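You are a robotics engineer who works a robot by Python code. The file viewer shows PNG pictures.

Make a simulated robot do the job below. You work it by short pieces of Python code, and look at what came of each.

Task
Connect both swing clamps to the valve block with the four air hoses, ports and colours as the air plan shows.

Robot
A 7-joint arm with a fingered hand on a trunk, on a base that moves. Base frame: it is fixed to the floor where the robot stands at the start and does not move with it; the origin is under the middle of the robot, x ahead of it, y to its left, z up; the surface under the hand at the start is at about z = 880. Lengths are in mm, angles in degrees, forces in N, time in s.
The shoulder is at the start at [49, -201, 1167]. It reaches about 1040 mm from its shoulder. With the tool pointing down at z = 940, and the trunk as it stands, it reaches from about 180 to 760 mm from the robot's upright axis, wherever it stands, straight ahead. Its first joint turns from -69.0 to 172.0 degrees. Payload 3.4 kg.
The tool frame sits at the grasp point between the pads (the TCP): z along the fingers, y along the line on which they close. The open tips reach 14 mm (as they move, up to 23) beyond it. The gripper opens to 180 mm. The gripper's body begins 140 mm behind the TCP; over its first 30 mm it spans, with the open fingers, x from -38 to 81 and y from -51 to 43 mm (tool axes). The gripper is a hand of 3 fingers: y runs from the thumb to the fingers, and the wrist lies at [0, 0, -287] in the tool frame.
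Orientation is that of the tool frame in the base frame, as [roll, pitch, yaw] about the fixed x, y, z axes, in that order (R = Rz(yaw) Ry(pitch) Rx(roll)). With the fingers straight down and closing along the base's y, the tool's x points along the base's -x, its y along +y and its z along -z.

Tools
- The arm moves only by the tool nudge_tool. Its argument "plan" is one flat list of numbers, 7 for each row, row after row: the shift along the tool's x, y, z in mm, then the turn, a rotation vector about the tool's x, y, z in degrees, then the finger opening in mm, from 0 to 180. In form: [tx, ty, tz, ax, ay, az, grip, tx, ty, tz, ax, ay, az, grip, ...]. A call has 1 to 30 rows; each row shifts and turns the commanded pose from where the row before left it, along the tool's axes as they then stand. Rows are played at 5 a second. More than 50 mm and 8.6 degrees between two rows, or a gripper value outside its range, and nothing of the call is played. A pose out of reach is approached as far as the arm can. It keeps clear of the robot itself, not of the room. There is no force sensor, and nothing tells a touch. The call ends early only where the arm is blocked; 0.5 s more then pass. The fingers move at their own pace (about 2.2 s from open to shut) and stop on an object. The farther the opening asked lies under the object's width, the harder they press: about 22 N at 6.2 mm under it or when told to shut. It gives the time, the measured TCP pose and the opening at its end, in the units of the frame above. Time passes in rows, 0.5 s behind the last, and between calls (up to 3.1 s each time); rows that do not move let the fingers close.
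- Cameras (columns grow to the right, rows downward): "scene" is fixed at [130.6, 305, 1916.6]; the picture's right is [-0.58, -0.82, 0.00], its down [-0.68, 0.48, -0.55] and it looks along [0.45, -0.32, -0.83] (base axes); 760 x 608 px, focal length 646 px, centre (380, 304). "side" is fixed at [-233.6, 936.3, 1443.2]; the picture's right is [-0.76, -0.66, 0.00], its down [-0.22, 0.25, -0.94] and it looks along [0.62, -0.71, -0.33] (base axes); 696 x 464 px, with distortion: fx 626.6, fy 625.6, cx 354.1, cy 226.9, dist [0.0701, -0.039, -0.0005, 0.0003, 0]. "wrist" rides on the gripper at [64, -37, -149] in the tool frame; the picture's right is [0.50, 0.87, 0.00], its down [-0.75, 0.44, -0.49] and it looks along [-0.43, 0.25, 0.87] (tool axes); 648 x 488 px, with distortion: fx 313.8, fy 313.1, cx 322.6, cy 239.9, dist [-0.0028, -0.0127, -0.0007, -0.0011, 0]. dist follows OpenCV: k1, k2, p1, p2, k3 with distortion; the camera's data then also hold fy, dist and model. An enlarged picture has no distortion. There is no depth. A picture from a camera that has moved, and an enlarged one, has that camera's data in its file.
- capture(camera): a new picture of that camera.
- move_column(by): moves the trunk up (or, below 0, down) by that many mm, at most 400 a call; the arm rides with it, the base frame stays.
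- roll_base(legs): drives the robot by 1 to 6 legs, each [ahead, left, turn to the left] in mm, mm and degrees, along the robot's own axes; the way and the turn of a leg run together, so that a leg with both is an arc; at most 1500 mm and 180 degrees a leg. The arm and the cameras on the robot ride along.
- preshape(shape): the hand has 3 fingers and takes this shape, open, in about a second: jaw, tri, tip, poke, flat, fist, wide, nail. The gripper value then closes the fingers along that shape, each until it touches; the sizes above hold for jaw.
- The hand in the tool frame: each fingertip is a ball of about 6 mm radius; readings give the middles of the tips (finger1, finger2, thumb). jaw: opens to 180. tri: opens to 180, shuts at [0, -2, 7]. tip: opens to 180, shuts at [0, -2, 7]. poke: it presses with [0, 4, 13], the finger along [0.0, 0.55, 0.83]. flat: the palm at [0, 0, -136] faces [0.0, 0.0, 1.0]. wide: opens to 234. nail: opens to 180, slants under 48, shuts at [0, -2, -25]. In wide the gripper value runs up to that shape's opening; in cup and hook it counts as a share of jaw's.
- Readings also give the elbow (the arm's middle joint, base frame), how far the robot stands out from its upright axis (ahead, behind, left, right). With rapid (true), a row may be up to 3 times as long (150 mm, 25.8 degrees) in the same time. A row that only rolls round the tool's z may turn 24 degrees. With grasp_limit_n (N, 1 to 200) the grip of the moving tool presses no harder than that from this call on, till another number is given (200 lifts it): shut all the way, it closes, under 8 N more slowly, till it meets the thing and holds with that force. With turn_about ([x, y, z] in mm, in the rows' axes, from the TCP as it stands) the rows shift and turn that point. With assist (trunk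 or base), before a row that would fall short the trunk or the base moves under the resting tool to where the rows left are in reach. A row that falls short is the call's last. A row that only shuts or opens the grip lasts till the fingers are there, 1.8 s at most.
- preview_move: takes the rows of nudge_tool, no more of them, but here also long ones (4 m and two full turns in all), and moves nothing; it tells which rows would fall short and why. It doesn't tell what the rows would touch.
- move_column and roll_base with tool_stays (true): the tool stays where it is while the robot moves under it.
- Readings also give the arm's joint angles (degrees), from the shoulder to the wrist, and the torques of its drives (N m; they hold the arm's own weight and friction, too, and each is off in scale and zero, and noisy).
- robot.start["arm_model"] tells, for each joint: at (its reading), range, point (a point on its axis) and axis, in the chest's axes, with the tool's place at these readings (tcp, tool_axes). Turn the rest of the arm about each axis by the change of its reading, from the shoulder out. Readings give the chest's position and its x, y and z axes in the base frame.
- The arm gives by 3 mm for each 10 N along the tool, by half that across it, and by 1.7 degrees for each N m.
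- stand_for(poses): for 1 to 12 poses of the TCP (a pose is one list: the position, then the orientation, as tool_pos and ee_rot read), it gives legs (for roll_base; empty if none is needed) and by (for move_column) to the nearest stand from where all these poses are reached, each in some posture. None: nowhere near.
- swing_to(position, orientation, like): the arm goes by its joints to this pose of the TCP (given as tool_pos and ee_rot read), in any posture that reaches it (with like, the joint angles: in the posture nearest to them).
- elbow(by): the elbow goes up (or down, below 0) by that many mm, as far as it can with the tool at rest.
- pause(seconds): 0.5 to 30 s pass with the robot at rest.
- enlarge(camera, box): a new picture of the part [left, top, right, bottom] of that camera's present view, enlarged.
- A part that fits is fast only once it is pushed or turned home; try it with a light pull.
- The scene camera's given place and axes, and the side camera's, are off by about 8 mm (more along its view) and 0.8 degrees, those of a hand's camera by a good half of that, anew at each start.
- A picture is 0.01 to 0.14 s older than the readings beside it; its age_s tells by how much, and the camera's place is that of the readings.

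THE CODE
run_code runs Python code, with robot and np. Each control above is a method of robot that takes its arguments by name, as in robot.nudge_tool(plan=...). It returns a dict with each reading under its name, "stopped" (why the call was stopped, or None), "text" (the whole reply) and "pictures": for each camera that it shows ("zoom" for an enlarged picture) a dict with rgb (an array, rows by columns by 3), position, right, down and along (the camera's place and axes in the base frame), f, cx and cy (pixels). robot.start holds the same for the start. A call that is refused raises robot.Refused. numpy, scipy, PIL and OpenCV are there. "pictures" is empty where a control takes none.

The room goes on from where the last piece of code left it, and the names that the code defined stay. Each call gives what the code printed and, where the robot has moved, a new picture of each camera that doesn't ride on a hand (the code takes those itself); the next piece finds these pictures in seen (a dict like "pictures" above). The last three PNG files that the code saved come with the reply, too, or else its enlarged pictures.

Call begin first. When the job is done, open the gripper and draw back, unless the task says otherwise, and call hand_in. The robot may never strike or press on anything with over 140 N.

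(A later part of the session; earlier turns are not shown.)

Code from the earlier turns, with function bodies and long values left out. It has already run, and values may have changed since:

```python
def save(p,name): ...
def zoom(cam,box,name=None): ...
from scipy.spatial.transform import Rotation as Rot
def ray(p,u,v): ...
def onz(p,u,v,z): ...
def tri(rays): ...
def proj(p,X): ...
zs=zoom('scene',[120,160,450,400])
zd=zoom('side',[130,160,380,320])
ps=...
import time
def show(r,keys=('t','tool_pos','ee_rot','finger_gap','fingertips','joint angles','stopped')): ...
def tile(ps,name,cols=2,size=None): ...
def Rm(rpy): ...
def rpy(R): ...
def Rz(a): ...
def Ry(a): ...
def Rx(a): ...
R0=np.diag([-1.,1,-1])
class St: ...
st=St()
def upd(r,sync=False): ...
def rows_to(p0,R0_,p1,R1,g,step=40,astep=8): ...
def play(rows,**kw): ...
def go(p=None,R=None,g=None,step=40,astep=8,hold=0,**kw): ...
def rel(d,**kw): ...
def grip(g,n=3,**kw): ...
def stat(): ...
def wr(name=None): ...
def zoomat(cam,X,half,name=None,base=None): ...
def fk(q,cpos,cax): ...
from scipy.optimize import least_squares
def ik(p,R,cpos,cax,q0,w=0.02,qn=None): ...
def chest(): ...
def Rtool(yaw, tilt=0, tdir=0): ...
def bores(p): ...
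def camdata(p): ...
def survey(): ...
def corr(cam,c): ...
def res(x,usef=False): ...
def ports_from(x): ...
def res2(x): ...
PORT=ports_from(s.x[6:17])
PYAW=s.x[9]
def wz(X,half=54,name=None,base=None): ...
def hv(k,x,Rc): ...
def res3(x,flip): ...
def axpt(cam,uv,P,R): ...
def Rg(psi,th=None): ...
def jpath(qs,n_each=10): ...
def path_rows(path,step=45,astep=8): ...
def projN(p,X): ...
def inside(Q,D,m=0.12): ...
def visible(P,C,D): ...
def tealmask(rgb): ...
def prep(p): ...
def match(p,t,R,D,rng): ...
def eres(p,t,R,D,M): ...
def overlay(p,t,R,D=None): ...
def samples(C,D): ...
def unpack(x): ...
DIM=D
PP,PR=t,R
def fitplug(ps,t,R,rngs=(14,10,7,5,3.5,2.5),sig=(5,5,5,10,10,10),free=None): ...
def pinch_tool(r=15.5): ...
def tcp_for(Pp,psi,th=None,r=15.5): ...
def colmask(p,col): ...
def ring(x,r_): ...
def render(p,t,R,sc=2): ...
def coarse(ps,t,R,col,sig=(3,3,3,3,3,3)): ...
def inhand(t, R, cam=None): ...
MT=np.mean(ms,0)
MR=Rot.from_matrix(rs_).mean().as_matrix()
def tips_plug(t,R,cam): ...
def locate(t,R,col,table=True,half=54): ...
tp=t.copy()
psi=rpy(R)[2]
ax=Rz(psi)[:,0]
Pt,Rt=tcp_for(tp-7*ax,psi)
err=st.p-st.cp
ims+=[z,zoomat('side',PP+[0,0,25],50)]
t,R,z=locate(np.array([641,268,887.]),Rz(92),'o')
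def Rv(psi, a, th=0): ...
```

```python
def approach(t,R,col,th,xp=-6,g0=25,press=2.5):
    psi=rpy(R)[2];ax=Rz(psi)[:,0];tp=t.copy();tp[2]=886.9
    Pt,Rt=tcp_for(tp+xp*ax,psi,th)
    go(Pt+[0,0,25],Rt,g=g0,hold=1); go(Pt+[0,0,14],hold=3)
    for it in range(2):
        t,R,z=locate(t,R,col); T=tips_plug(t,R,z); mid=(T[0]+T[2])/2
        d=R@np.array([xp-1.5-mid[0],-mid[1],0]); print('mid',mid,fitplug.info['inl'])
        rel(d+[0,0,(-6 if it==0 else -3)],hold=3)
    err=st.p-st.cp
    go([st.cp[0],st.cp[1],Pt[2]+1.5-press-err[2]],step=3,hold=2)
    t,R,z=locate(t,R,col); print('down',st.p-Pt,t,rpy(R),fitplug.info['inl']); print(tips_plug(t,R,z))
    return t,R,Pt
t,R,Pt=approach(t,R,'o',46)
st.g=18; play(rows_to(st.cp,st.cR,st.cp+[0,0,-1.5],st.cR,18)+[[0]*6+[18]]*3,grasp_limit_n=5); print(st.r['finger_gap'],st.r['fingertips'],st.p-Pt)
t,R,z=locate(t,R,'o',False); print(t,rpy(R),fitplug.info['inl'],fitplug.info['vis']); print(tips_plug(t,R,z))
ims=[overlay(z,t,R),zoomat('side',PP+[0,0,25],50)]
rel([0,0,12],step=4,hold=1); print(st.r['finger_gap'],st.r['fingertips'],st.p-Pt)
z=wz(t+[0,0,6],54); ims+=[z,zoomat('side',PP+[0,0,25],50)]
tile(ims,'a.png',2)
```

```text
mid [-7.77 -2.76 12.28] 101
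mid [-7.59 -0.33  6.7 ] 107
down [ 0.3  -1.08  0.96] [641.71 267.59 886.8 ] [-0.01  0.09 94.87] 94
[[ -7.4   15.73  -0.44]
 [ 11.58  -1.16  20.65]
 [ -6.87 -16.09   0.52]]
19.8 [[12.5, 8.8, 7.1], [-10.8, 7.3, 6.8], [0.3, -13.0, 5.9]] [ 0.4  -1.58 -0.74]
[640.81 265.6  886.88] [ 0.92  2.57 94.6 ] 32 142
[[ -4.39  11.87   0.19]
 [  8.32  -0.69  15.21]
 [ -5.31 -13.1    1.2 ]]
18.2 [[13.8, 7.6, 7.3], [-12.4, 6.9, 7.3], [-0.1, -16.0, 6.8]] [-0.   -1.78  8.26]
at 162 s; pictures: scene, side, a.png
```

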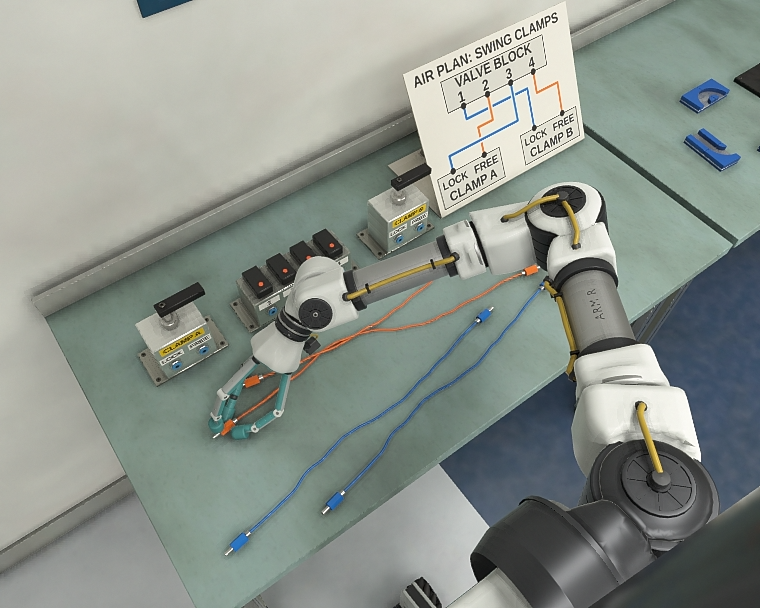

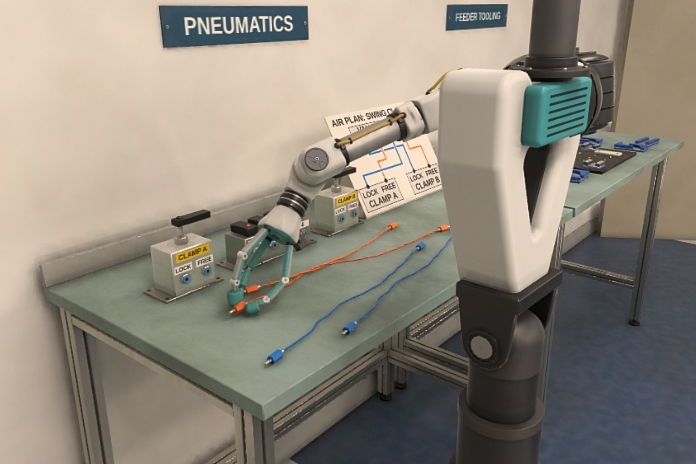

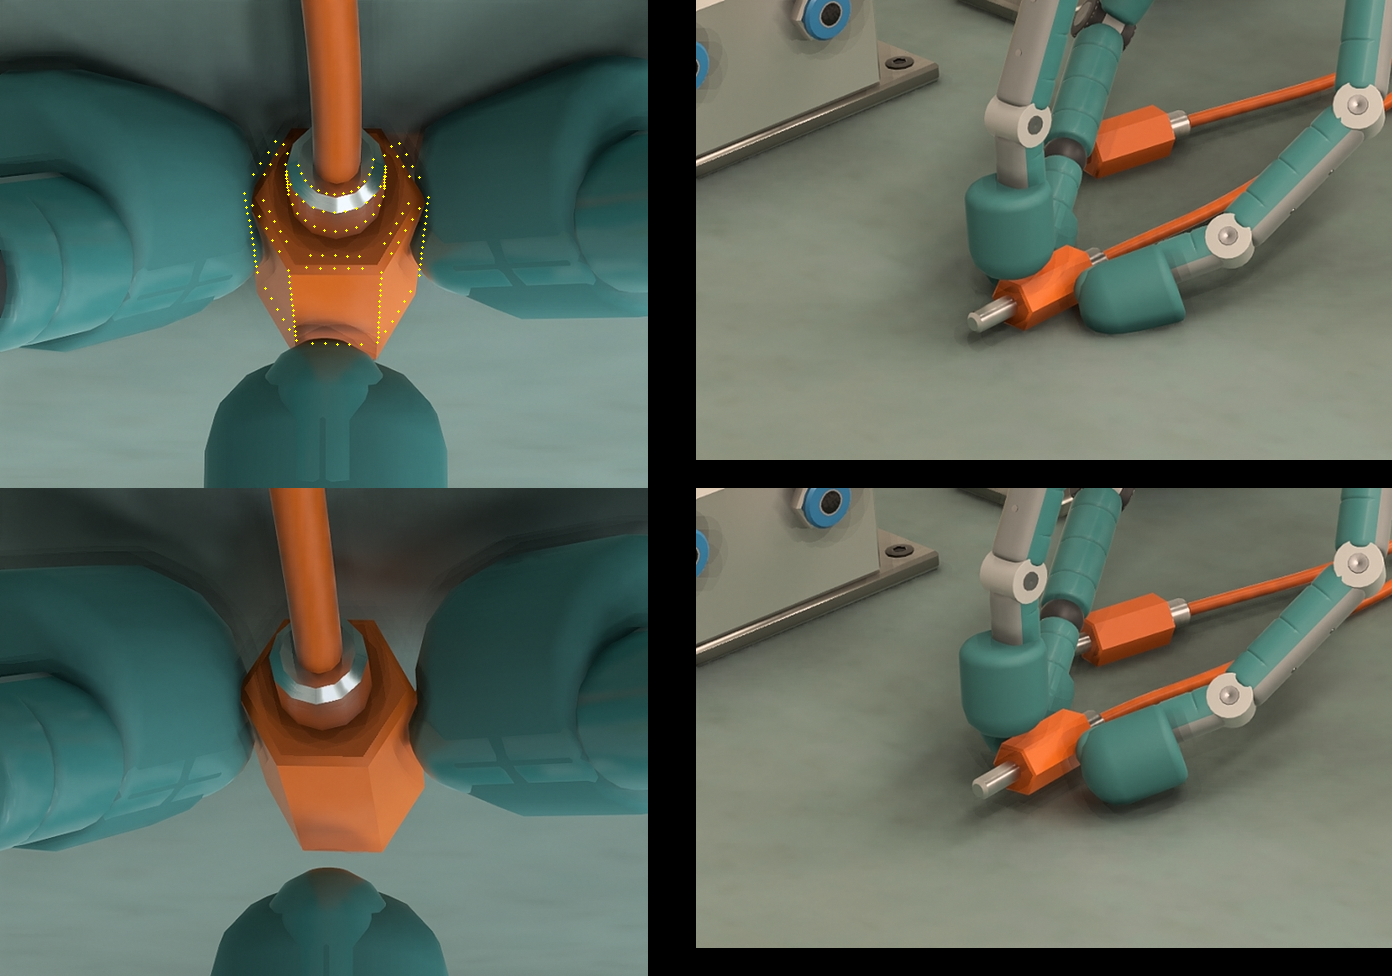

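```python
def pview(X):
    return [wz(X,54),zoomat('side',X+np.array([0,0,12]),35)]
def pinchpos(): return st.p+st.R@pinch_tool()
rel([0,0,8],step=4,hold=1)
ims=pview(pinchpos()); print(st.r['finger_gap'],st.r['fingertips'])
upd(robot.pause(seconds=8)); ims+=pview(pinchpos()); print(st.r['finger_gap'],st.r['fingertips'])
grip(15,4); ims+=pview(pinchpos()); print(st.r['finger_gap'],st.r['fingertips'])
upd(robot.pause(seconds=8)); ims+=pview(pinchpos()); print(st.r['finger_gap'],st.r['fingertips'])
tile(ims[0::2]+ims[1::2],'a.png',4,(486,366))
```

```text
18.1 [[13.7, 7.9, 7.0], [-13.3, 7.5, 6.8], [0.0, -15.7, 6.8]]
18.1 [[13.7, 7.9, 7.0], [-13.3, 7.5, 6.8], [0.0, -15.7, 6.8]]
13.6 [[12.1, 6.2, 6.4], [-10.8, 6.0, 7.0], [-0.4, -14.3, 7.8]]
13.9 [[12.1, 6.2, 6.4], [-11.5, 6.4, 7.9], [-0.4, -14.3, 7.8]]
at 180 s; pictures: scene, side, a.png
```

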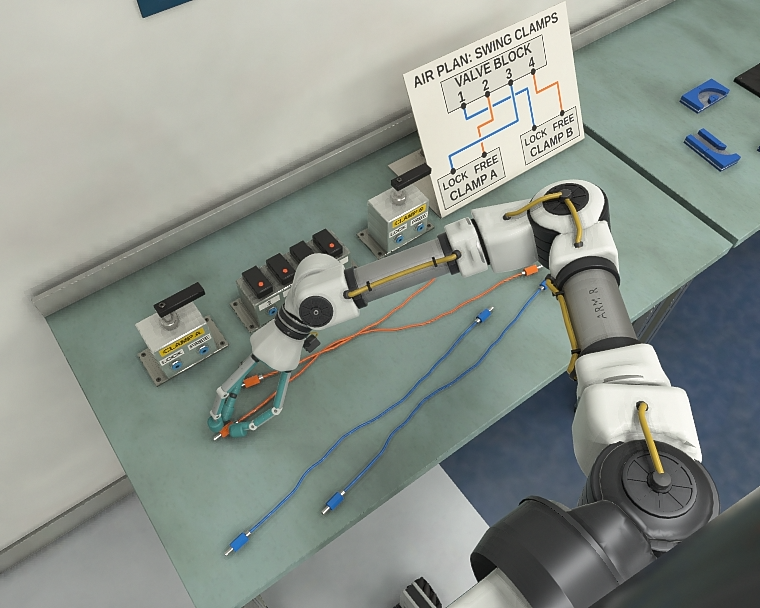

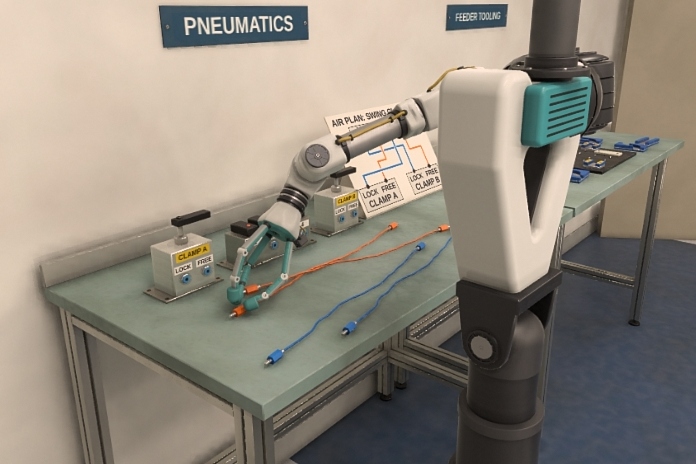

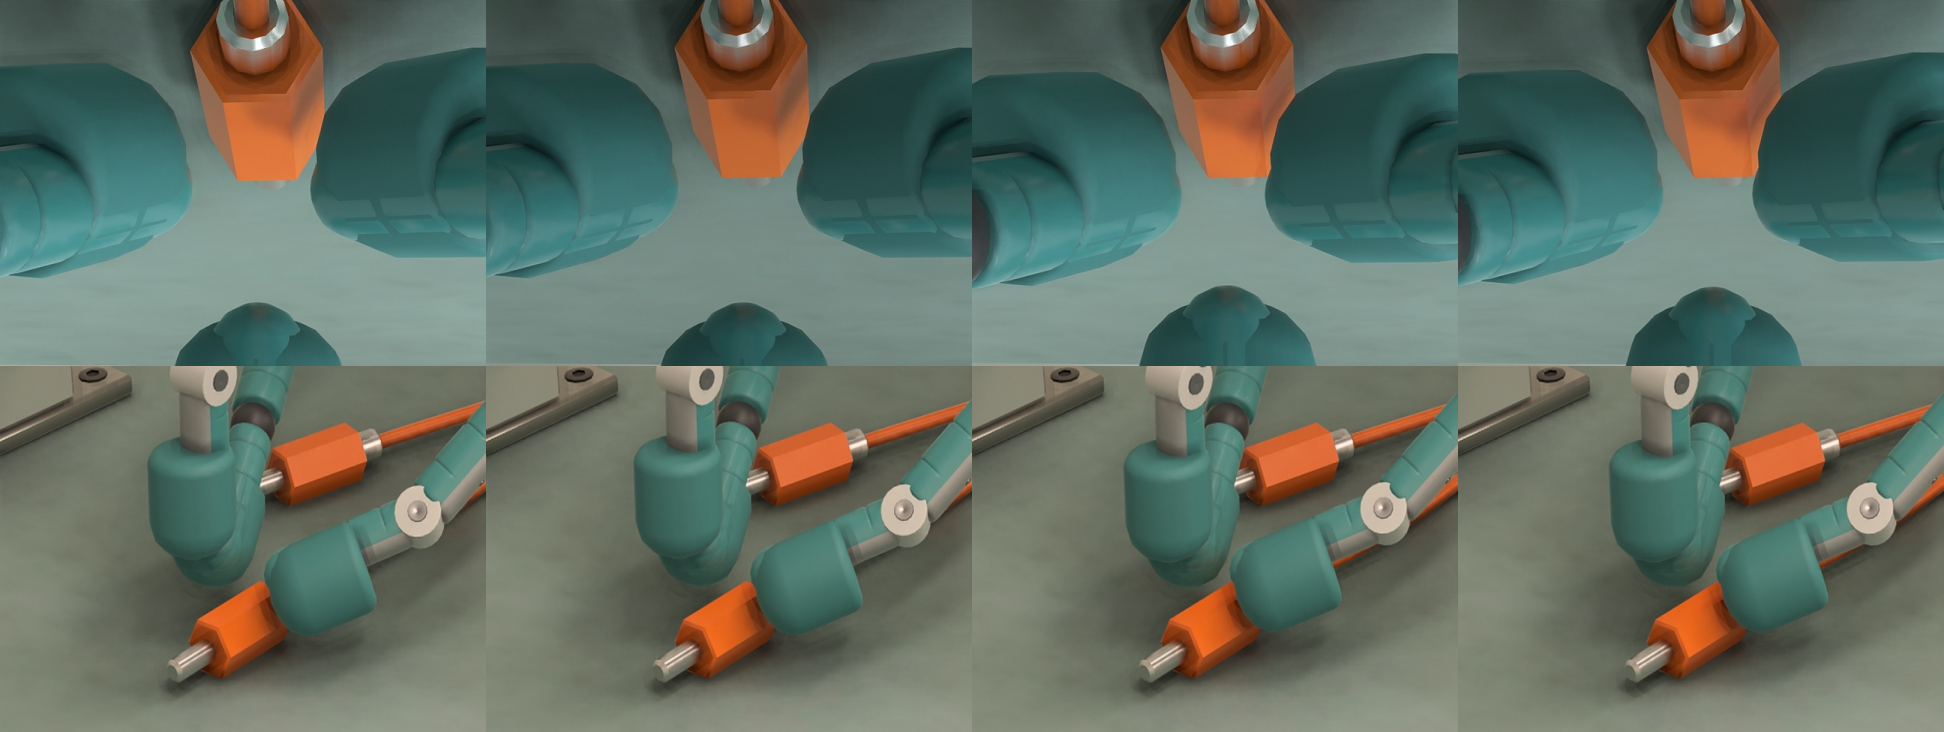

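```python
grip(26,2)
t,R,z=locate(np.array([641,268,887.]),Rz(94),'o'); print(t,rpy(R),fitplug.info['inl'],fitplug.info['vis'])
t,R,Pt=approach(t,R,'o',52,xp=-6,g0=24)
st.g=15; play(rows_to(st.cp,st.cR,st.cp+[0,0,-2],st.cR,15)+[[0]*6+[15]]*3,grasp_limit_n=6); print(st.r['finger_gap'],st.r['fingertips'],st.p-Pt)
ims=pview(pinchpos())
rel([0,0,9],step=3,hold=1); print(st.r['finger_gap'],st.r['fingertips'],st.p-Pt); ims+=pview(pinchpos())
upd(robot.pause(seconds=3)); ims+=pview(pinchpos()); print(st.r['finger_gap'],st.r['fingertips'])
tile(ims[0::2]+ims[1::2],'a.png',3,(560,420))
```

```text
[639.48 267.84 886.62] [ 0.05 -0.03 97.26] 106 198
mid [-8.06 -3.01 12.83] 100
mid [-7.8   0.52  7.21] 87
down [1.47 0.05 1.68] [638.3  266.98 888.17] [ 0.08 -0.2  97.21] 79
[[ -7.52  15.16  -0.47]
 [ 11.72  -0.26  21.83]
 [ -6.68 -14.99   0.23]]
18.3 [[12.1, 8.0, 6.9], [-7.2, 3.9, 5.3], [-0.3, -13.6, 6.3]] [ 1.37 -1.75 -1.42]
18.9 [[12.7, 6.5, 6.8], [-8.0, 3.3, 4.7], [0.4, -14.0, 6.1]] [ 0.07 -0.65  5.88]
16.7 [[10.6, 6.7, 7.5], [-8.0, 3.3, 4.7], [0.4, -14.6, 6.6]]
at 190 s; pictures: scene, side, a.png
```

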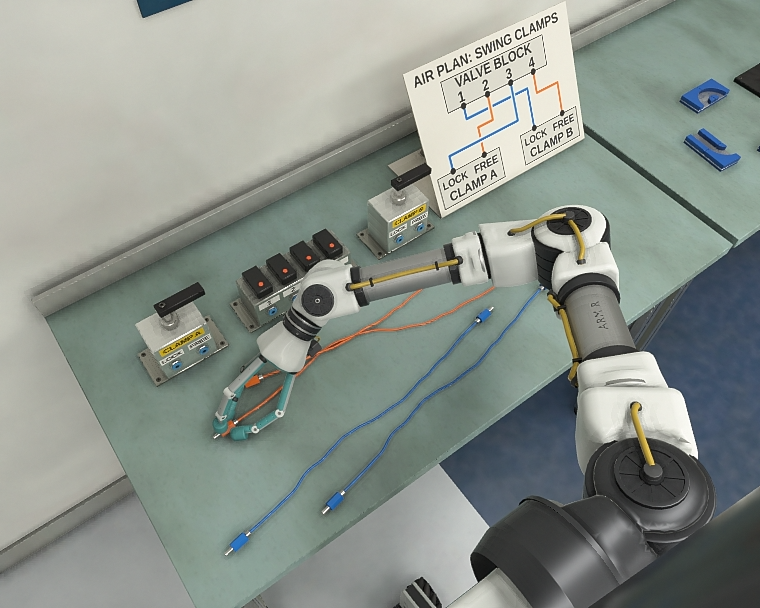

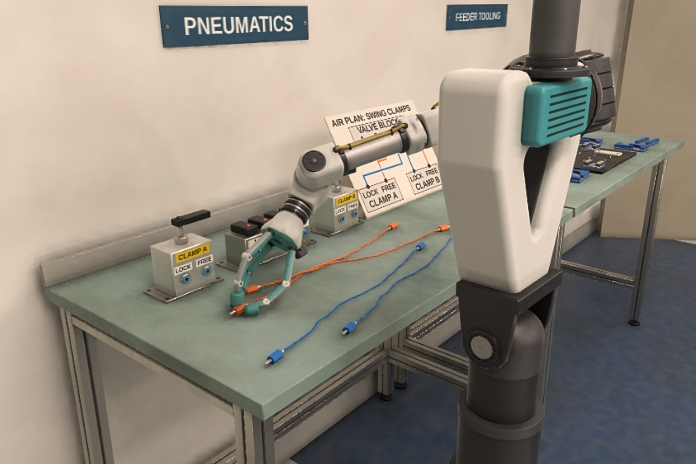

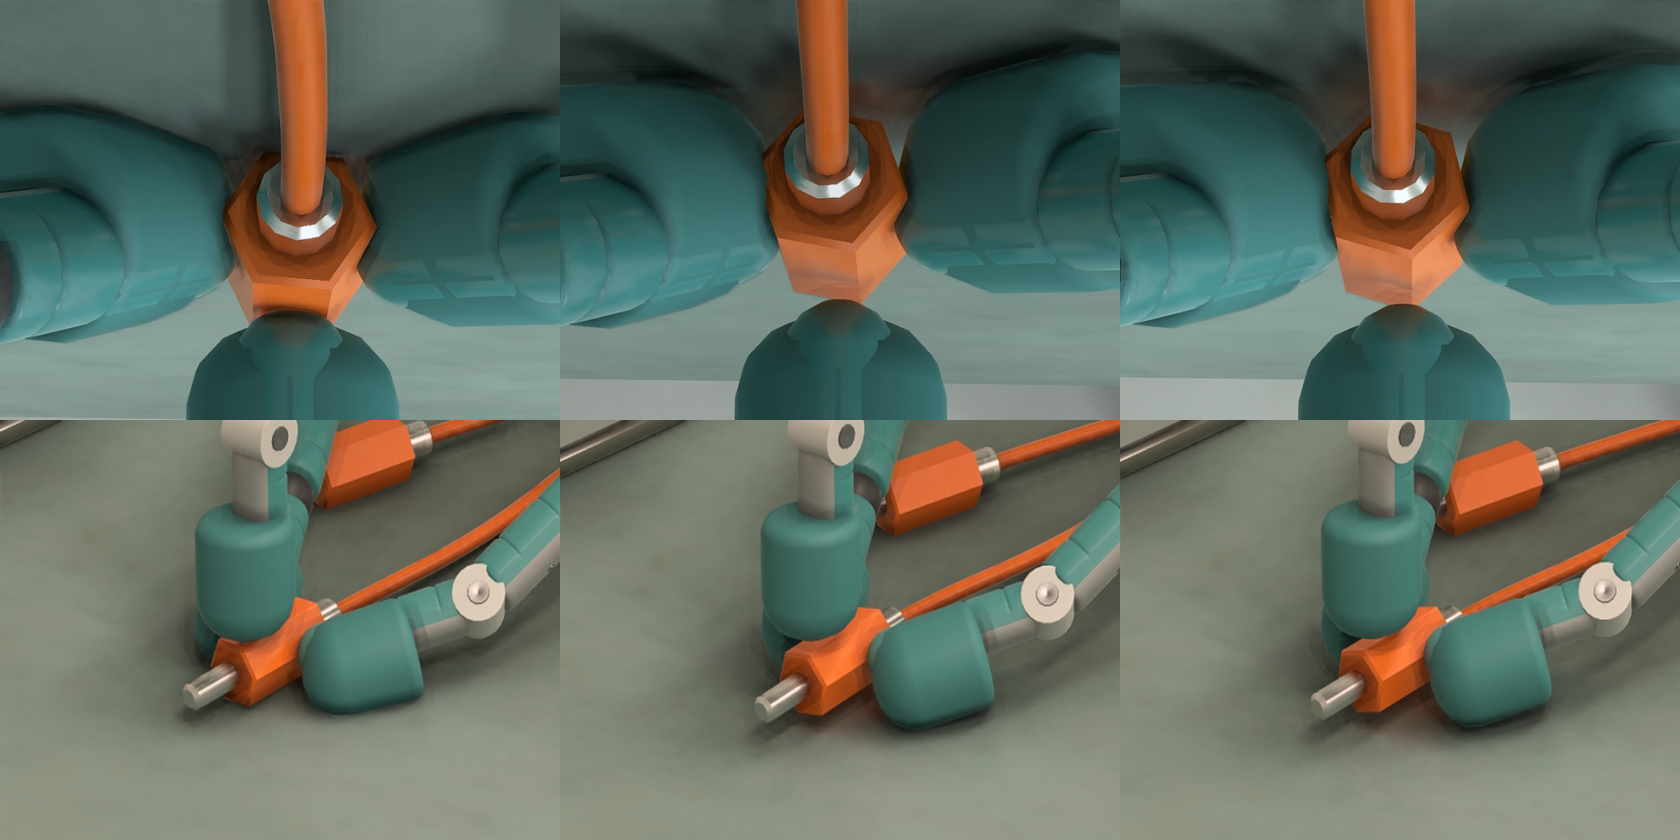

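```python
ims=[]
for s_ in (4,6):
    upd(robot.pause(seconds=s_)); ims+=pview(pinchpos()); print(st.r['finger_gap'],st.r['fingertips'])
rel([0,0,10],step=4,hold=2); ims+=pview(pinchpos()); print(st.r['finger_gap'],st.r['fingertips'])
tile(ims[0::2]+ims[1::2],'a.png',3,(560,420))
```

```text
16.7 [[10.6, 6.7, 7.5], [-8.0, 3.3, 4.7], [0.4, -14.6, 6.6]]
16.7 [[10.6, 6.7, 7.5], [-8.0, 3.3, 4.7], [0.4, -14.6, 6.6]]
16.7 [[10.6, 6.7, 7.5], [-8.0, 3.3, 4.7], [0.4, -14.6, 6.6]]
at 201 s; pictures: scene, side, a.png
```

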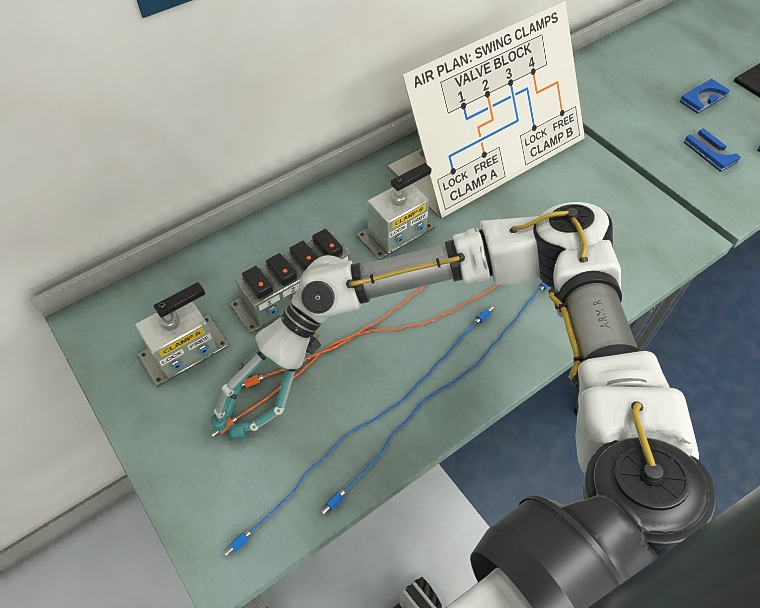

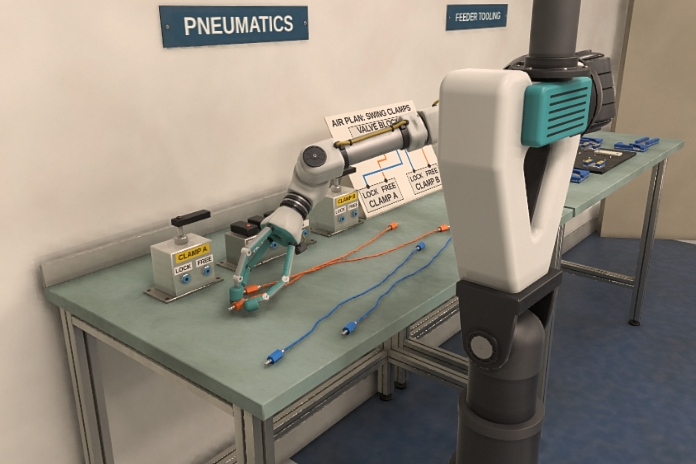

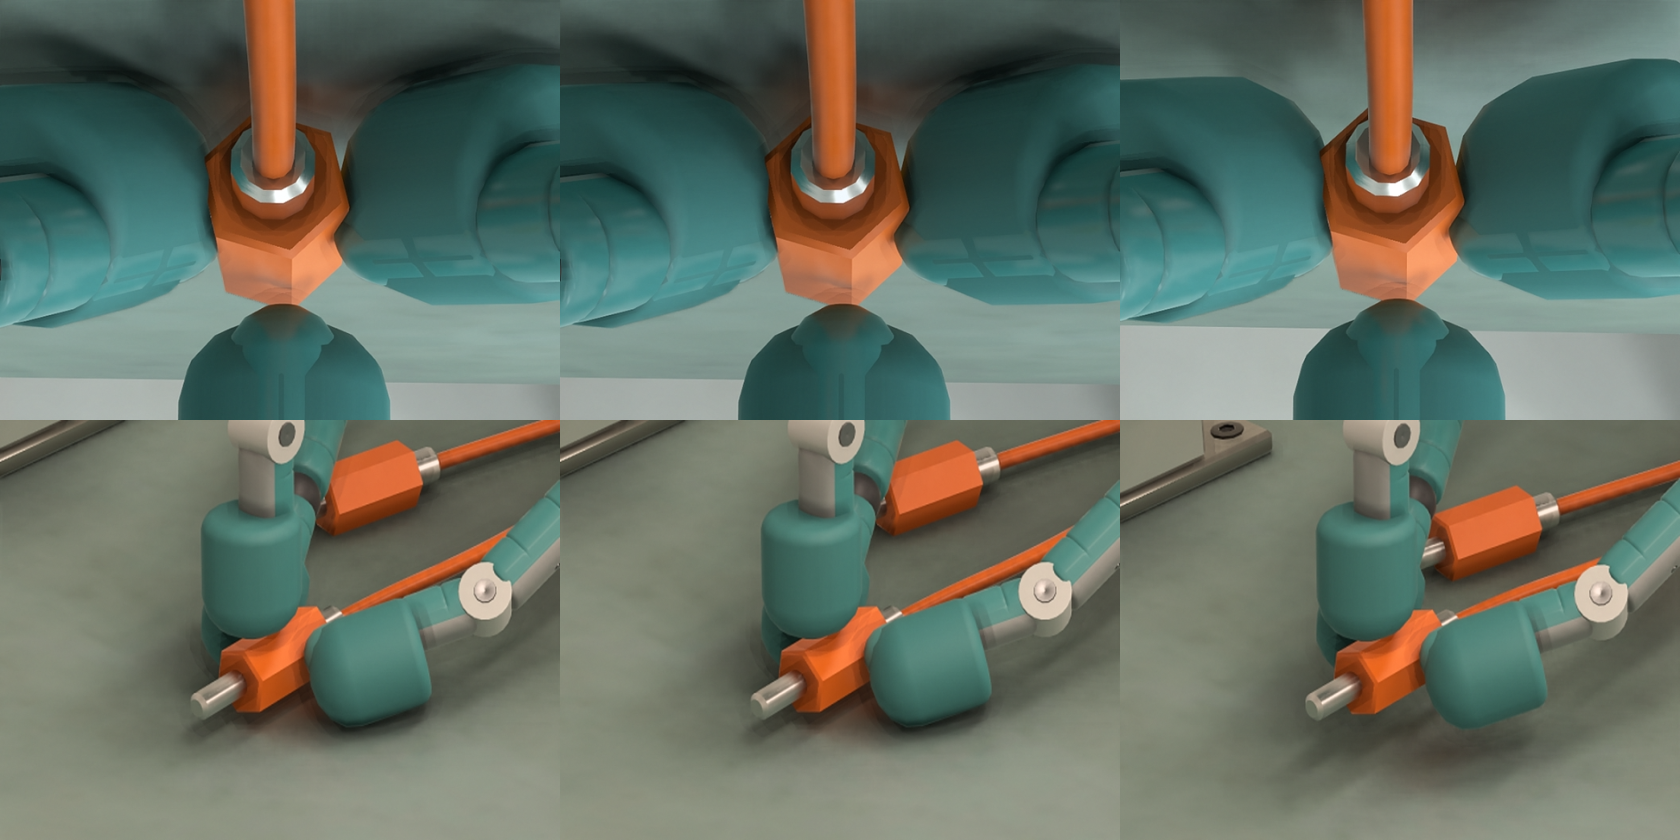

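```python
CF={'side':np.zeros(6),'scene':np.zeros(6)};FO={'side':[],'scene':[]}
S0={c:camdata(robot.start['pictures'][c]) for c in CF}
for c,zz_ in (('scene',zs),('side',zd)):
    for k in PORT: FO[c].append((k,camdata(zz_),np.array(ps[k][0 if c=='scene' else 1],float),1.5))
def fitfixed(c):
    def f(x):
        o=[(proj(corr(cam,x),PORT[k] if isinstance(k,str) else k)-uv)/sd for k,cam,uv,sd in FO[c]]
        return np.r_[np.concatenate(o),x[:3]/8,x[3:]/.8]
    so=least_squares(f,CF[c]);CF[c]=so.x;print(c,so.x,np.abs(so.fun[:-6]).max())
def fz(c,X,half=None,name=None):
    b=corr(robot.start['pictures'][c],CF[c]); half=half or (58 if c=='side' else 63)
    return corr(zoomat(c,X,half,name,base=b),CF[c])
for c in CF:
    fitfixed(c)
    new=[]
    for k in PORT:
        z=fz(c,PORT[k],30);uv=proj(z,PORT[k]);b=[x for x in bores(z) if np.hypot(x[0]-uv[0],x[1]-uv[1])<25]
        if len(b)==1:
            raw=dict(camdata(z)); raw.update({kk:S0[c][kk] for kk in('position','right','down','along')})
            new.append((k,raw,np.array(b[0][:2]),.7)); print(k,np.array(b[0][:2])-uv,end=' ')
    FO[c]=[o for o in FO[c] if o[0] not in [n[0] for n in new]]+new; print(); fitfixed(c)
zw=wz(pinchpos()); zsd=fz('side',pinchpos(),32); zsc=fz('scene',pinchpos(),32)
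t0=pinchpos()+Rz(97)@np.array([5,0,-3.]);R0p=Rz(97)@Ry(5)@Rx(18)
ims=[]
for z in (zw,zsd,zsc):
    best=None
    for roll in (-18,18):
        t1,R1=coarse([z],t0,Rz(97)@Ry(5)@Rx(roll),'o',(2,2,2,5,3,2)); 
        if best is None or coarse.cost<best[0]: best=(coarse.cost,t1,R1)
    t1,R1=fitplug([z],best[1],best[2],rngs=(6,4,3,2.5),sig=(3,3,3,10,5,5)); print(best[0],t1,rpy(R1),fitplug.info); ims.append(overlay(z,t1,R1))
tile(ims,'a.png',2)
```

```text
side [ 2.74  0.21  5.91 -0.36 -0.22 -0.1 ] 0.7582949780811532
2 [ 3.24 -0.63] 4 [ 3.67 -1.26] AL [3.07 0.87] AF [2.52 0.69] BL [ 3.31 -1.99] BF [ 3.03 -1.98] 
side [ 1.78  0.32  7.57 -0.37 -0.21 -0.03] 0.6717546756556203
scene [-0.51 -2.71 16.73  0.41 -0.5  -1.  ] 0.880615000909529
1 [3.37 7.27] AL [2.   8.63] AF [2.72 8.14] BL [5.83 5.58] BF [5.55 5.96] 
scene [-0.91 -2.86 18.36  0.45 -0.52 -0.99] 1.1329612063801353
0.18414391442705622 [640.04 268.15 902.03] [16.41 -0.63 96.45] {'n': 64, 'vis': 138, 'med': 0.0941986419108753, 'inl': 60, 'sd': array([0.31, 0.03, 0.07, 0.14, 0.09, 0.06])}
0.6360106101209241 [639.43 267.39 901.84] [17.27  3.69 96.17] {'n': 40, 'vis': 204, 'med': 0.18382608395775563, 'inl': 37, 'sd': array([0.78, 1.03, 0.39, 1.38, 0.44, 0.37])}
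0.3203392149049877 [638.86 266.87 902.99] [16.72 -0.11 96.35] {'n': 69, 'vis': 181, 'med': 0.07616279763678749, 'inl': 69, 'sd': array([0.11, 1.31, 1.19, 0.2 , 0.31, 0.32])}
at 201 s; pictures: a.png
```

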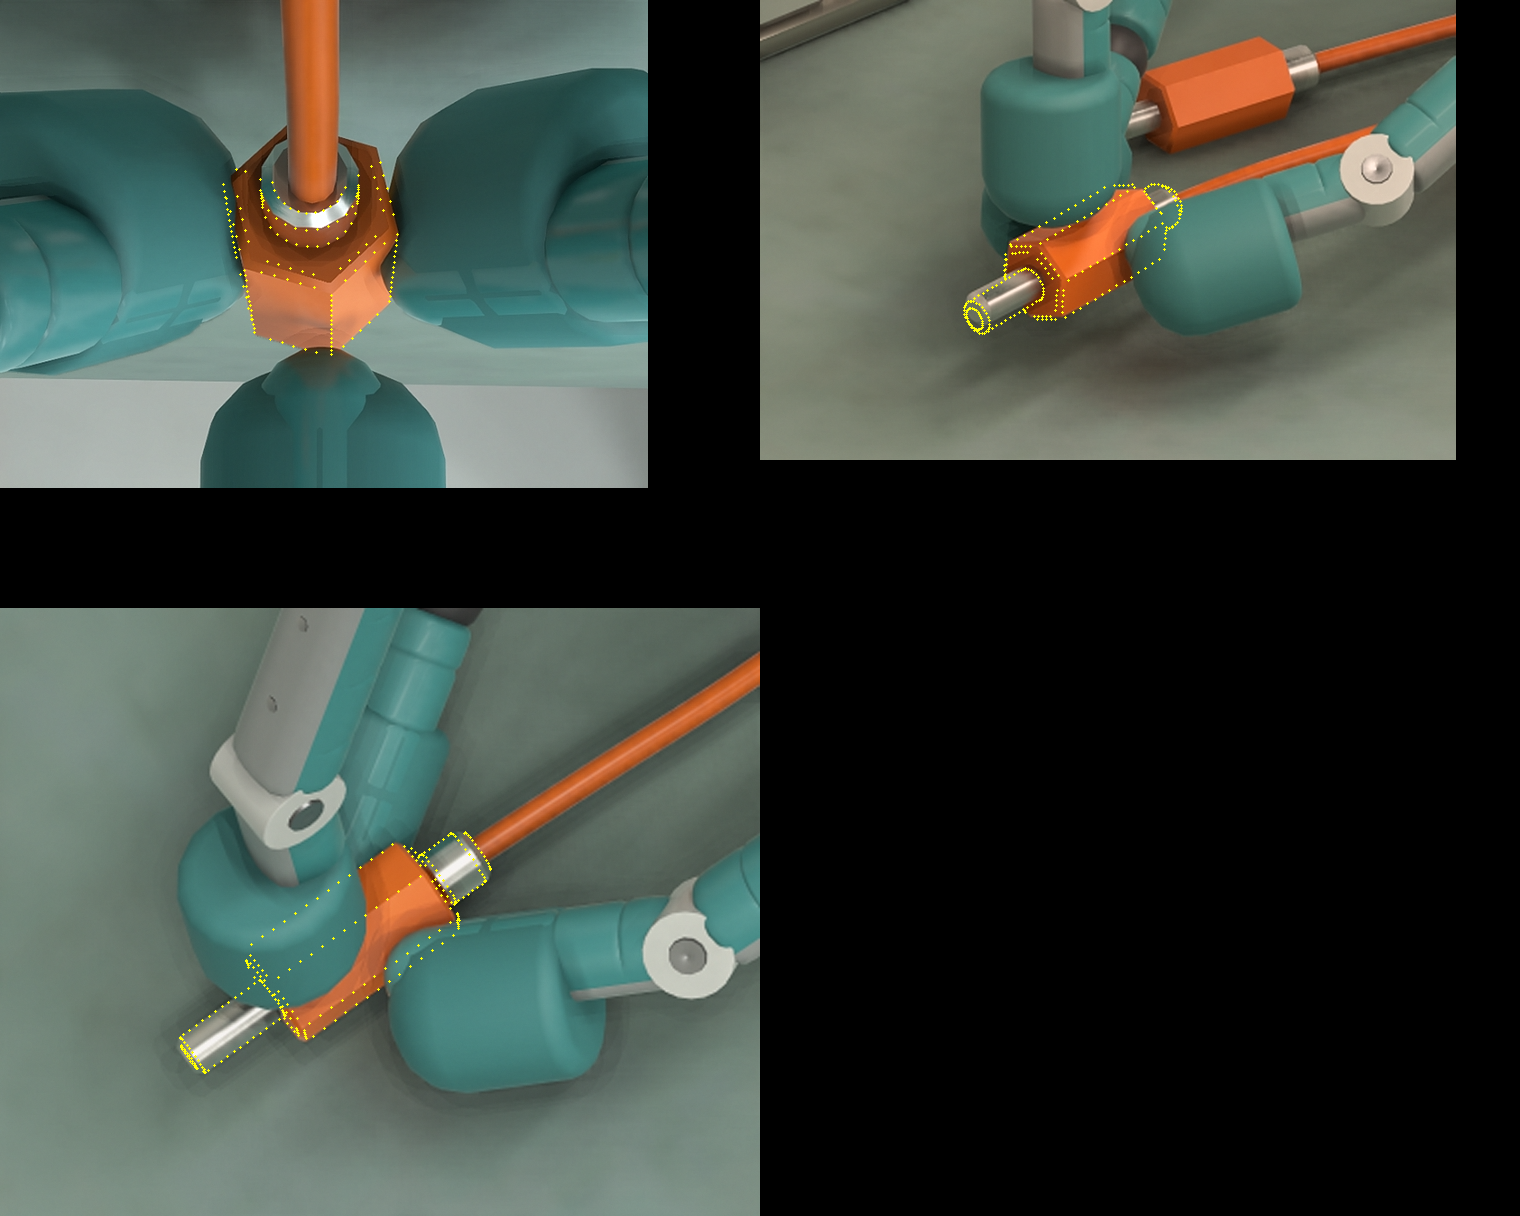

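```python
for c in CF:
    FO[c]=[o for o in FO[c] if o[3]<1]; fitfixed(c)
def hand_fit(col,ti=None,Ri=None,search=False):
    z=wz(pinchpos())
    Rc=np.array([z['right'],z['down'],z['along']]).T; Rw=Rc@MR.T; pw=z['position']-Rw@MT   # tool pose as the picture has it
    cands=[]
    if ti is not None: cands.append((pw+Rw@ti,Rw@Ri))
    if search or ti is None:
        Rn=Rw@Rg(0,st.th).T
        for roll in (-25,-12,0,12,25): cands.append((pw+Rw@pinch_tool()+Rn@np.array([5,0,-1.5]),Rn@Ry(2)@Rx(roll)))
    best=None
    for t0,R0_ in cands:
        if search or ti is None: t0,R0_=coarse([z],t0,R0_,col,(1.5,1.5,1.5,4,3,2))
        t1,R1=fitplug([z],t0,R0_,rngs=(8,6,4,3,2.5),sig=(2,2,2,10,5,5)); sc=fitplug.info['inl']
        if best is None or sc>best[0]: best=(sc,t1,R1,dict(fitplug.info))
    _,t,R,info=best; st.ti,st.Ri=inhand(t,R,z); st.zw=z; st.info=info
    return t,R
st.th=52
t,R=hand_fit('o'); print(t,rpy(R),st.info['inl'],st.ti); print(tips_plug(t,R,st.zw))
def tool_for_plug(tipP,psi,pitch=0):
    # tool pose that puts the stem tip at tipP, axis heading psi; the hand stays unrolled
    Rn=Rg(psi,st.th); a=Rn@st.Ri[:,0]; want=Rz(psi)@Ry(pitch)@np.array([1.,0,0])
    v=np.cross(a,want); Rn=Rot.from_rotvec(v/np.linalg.norm(v)*np.arcsin(np.linalg.norm(v))).as_matrix()@Rn
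    return np.array(tipP,float)-Rn@(st.ti+st.Ri@np.array([26.7,0,0])),Rn
PAX=Rz(PYAW)[:,0]
rel([0,0,20],step=8)
P,Rn=tool_for_plug(PORT['AF']-30*PAX+[0,0,3],PYAW)
print(robot.preview_move(plan=[float(x) for row in rows_to(st.cp,st.cR,P,Rn,15,20,8) for x in row])['text'])
Rm_=Rz(48)@Rn; go((st.cp+P)/2+[-10,0,3],Rm_,step=10,astep=5); print(st.r['finger_gap'],st.r['fingertips'])
t,R=hand_fit('o',st.ti,st.Ri); print(st.info['inl'],st.ti,rpy(R))
if st.info['inl']>30:
    go(P,Rn,step=10,astep=5,hold=2); stat(); print(st.r['elbow'])
    t,R=hand_fit('o',st.ti,st.Ri); print(st.info['inl'],st.ti,t,rpy(R))
tile([overlay(st.zw,t,R),wr(),fz('side',t),fz('scene',t)],'a.png',2)
```

```text
side [ 1.52  0.42  7.73 -0.37 -0.2  -0.03] 0.6343372489164625
scene [-0.82 -2.92 18.34  0.45 -0.53 -0.99] 0.5145304258270958
[640.06 267.93 902.09] [16.45 -0.59 96.43] 61 [ 3.97 -2.84 13.25]
[[ -5.32  11.81  -0.51]
 [  1.75   3.86  15.37]
 [ -6.69 -11.05   5.32]]
every row is in reach
fingertips at the last pose, as now bent (base frame): [[717.0, 244.0, 926.0], [725.0, 233.0, 939.0], [717.0, 221.0, 925.0]]
16.6 [[12.0, 6.6, 7.2], [-8.0, 3.3, 4.7], [0.4, -14.6, 6.6]]
42 [ 2.96 -2.19 15.3 ] [15.17 -1.04 50.69]
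t 207.8 p [714.8 231.6 936.2] rpy [147.8  42.4 140.2] err [ 1.61 -1.92  1.51] [ 0.2  -0.03  0.16] gap 16.6 tips [[12.0, 6.6, 7.2], [-8.0, 3.3, 4.7], [0.4, -14.6, 6.6]] q [45.6, 24.3, -82.2, 117.2, -3.0, -89.8, 20.8]
[409.3, -123.7, 1040.6]
46 [ 3.08 -1.94 15.5 ] [726.51 231.5  924.95] [13.74 -1.83  4.63]
at 208 s; pictures: scene, side, a.png
```

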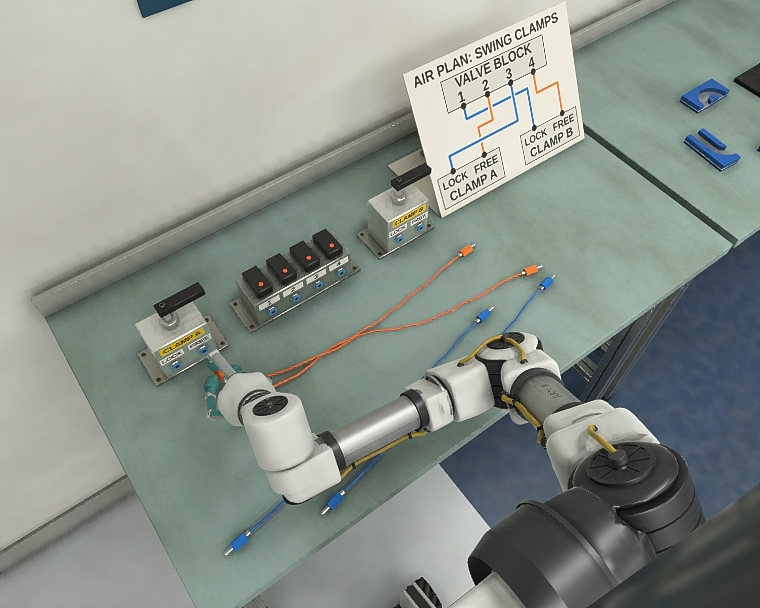

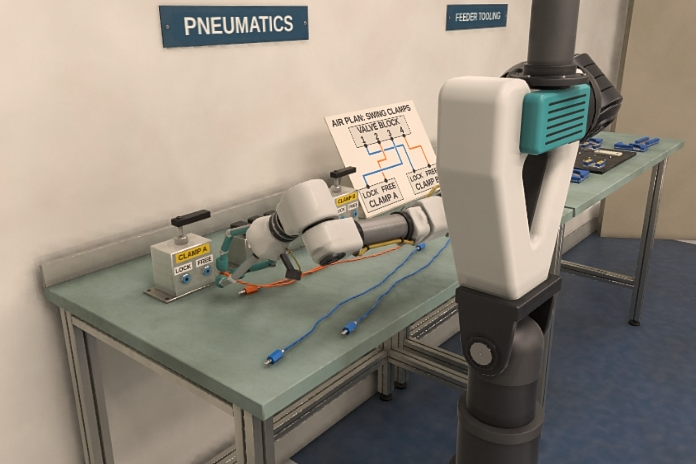

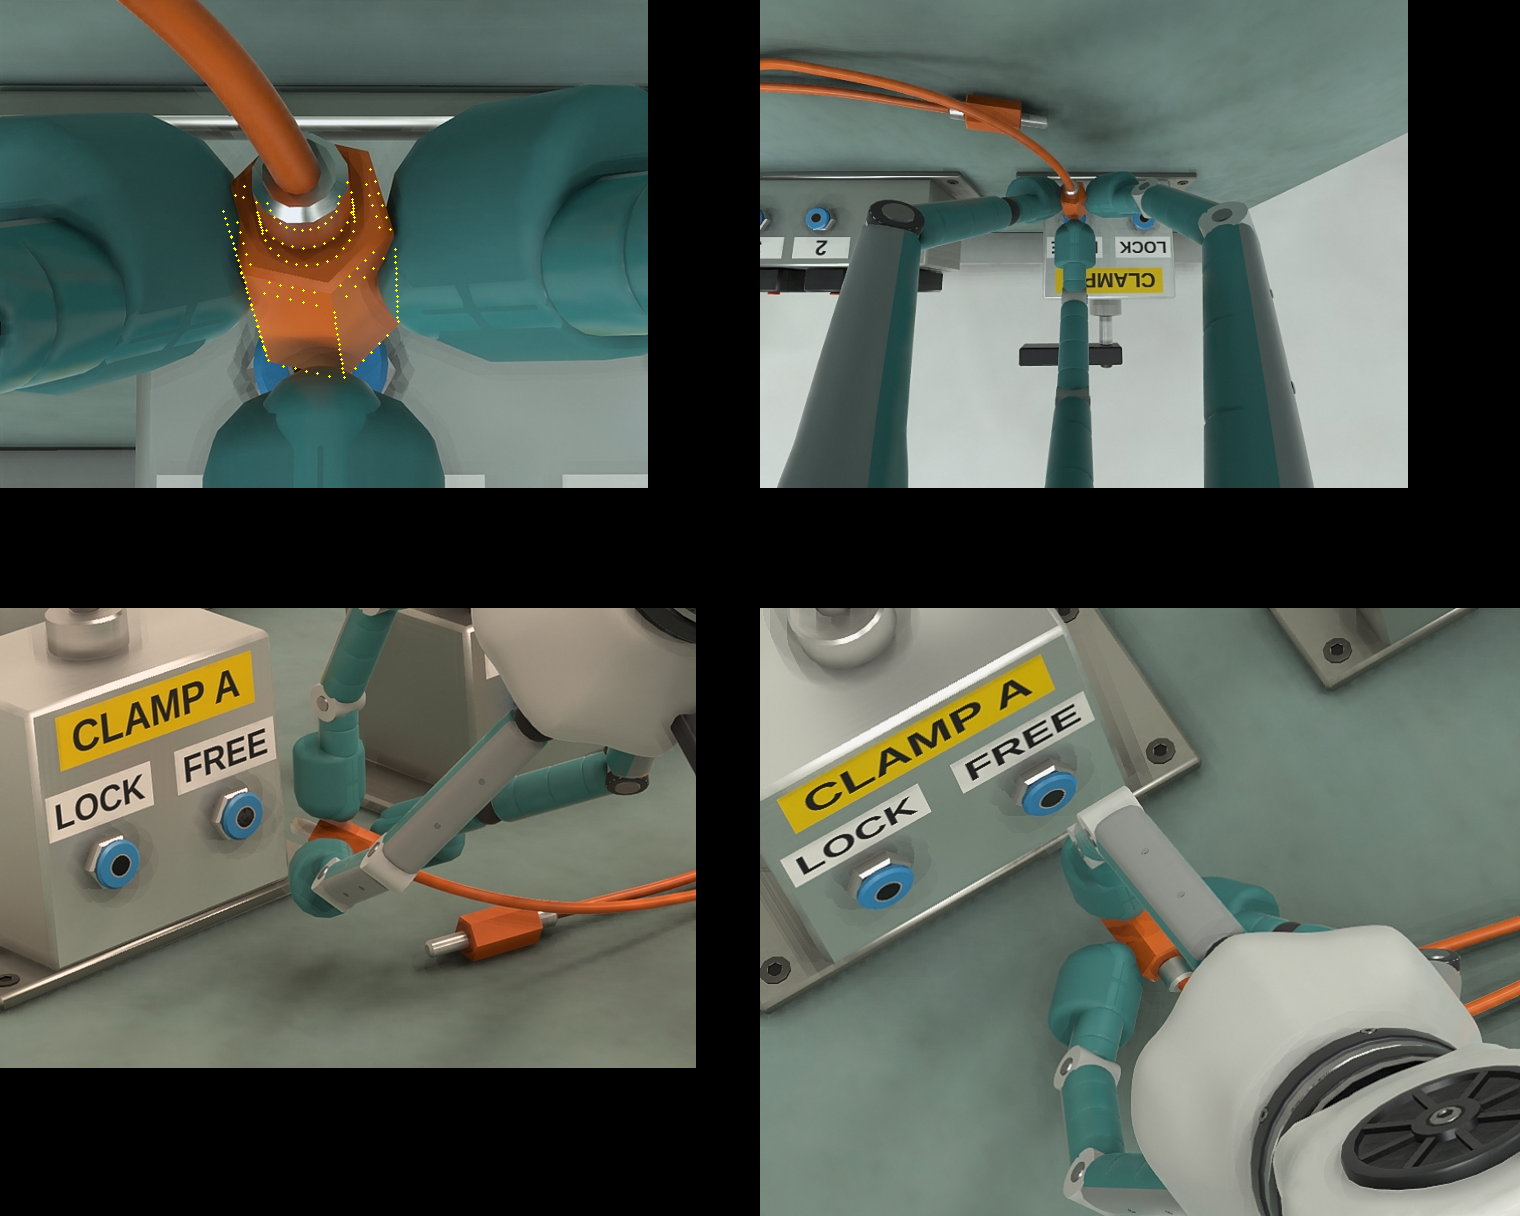

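```python
RNG=np.random.default_rng(0)
def score(ps,t,R):
    s=0
    for p in ps:
        M=match(p,t,R,DIM,2.5);v=M['v'];d=((M['uv']-M['m'])*M['n']).sum(1)[v]
        s+=(np.exp(-.5*(d/.8)**2)*np.sqrt(M['w'][v])).sum()
    return s
def multifit(ps,t,R,n=14,sd=(1,.5,1,3,3,1.5),sig=(2,2,2,10,5,5),rngs=(7,4,2.5)):
    best=None
    for i in range(n):
        x=RNG.normal(size=6)*sd*(i>0)*(1 if i<n*.6 else .5); tb,Rb=(t,R) if (best is None or i<n*.6) else best[1:3]
        t1,R1=fitplug(ps,tb+Rb@x[:3],Rb@Rot.from_rotvec(np.radians(x[3:])).as_matrix(),rngs=rngs,sig=sig); s=score(ps,t1,R1)
        if best is None or s>best[0]: best=(s,t1,R1,dict(fitplug.info))
    multifit.s=best[0];fitplug.info=best[3]
    return best[1],best[2]
def hand_fit(col,n=14,wide=False):
    z=wz(pinchpos())
    Rc=np.array([z['right'],z['down'],z['along']]).T; Rw=Rc@MR.T; pw=z['position']-Rw@MT
    c=[]
    if st.ti is not None: c.append((pw+Rw@st.ti,Rw@st.Ri)); c.append(coarse([z],*c[0],col,(1.5,1.5,1.5,4,3,2)))
    if wide or st.ti is None:
        Rn=Rw@Rg(0,st.th).T
        for roll in (-24,-12,0,12,24): c.append(coarse([z],pw+Rw@pinch_tool()+Rn@np.array([5,0,-1.5]),Rn@Ry(1)@Rx(roll),col,(1.5,1.5,1.5,4,3,2)))
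    c=[fitplug([z],*x,rngs=(8,5,3,2.5),sig=(2,2,2,10,5,5)) for x in c]
    t,R=max(c,key=lambda x:score([z],*x))
    t,R=multifit([z],t,R,n); st.ti,st.Ri=inhand(t,R,z); st.zw=z; st.info=dict(fitplug.info); st.sc=multifit.s
    return t,R
t0=time.time(); t,R=hand_fit('o'); print(time.time()-t0,st.sc,st.info['inl'],st.ti,t,rpy(R)); print(tips_plug(t,R,st.zw))
zsd=fz('side',t+R[:,0]*20,24); zsc=fz('scene',t+R[:,0]*15,24)
t2,R2=multifit([zsd,zsc],t,R,8,sd=(1,1,1,.1,.1,.1),sig=(2,2,2,.3,.3,.2),rngs=(5,4,2.5)); print(t2,rpy(R2),t2-t,multifit.s,fitplug.info)
tile([overlay(st.zw,t,R),zsd,overlay(zsd,t2,R2),overlay(zsc,t2,R2)],'a.png',2)
```

```text
7.567626953125 41.667306447148476 49 [ 4.03 -2.41 13.86] [724.57 231.47 925.15] [14.21 -2.71  4.57]
[[ -6.29  12.22  -0.41]
 [  1.86   2.83  15.8 ]
 [ -7.71 -11.18   5.47]]
[724.81 231.29 924.2 ] [14.06 -2.67  4.67] [ 0.24 -0.18 -0.96] 12.678172003934058 {'n': 19, 'vis': 330, 'med': 0.05273118667921878, 'inl': 18, 'sd': array([0.1 , 0.06, 0.07, 0.12, 0.11, 0.07])}
at 208 s; pictures: a.png
```

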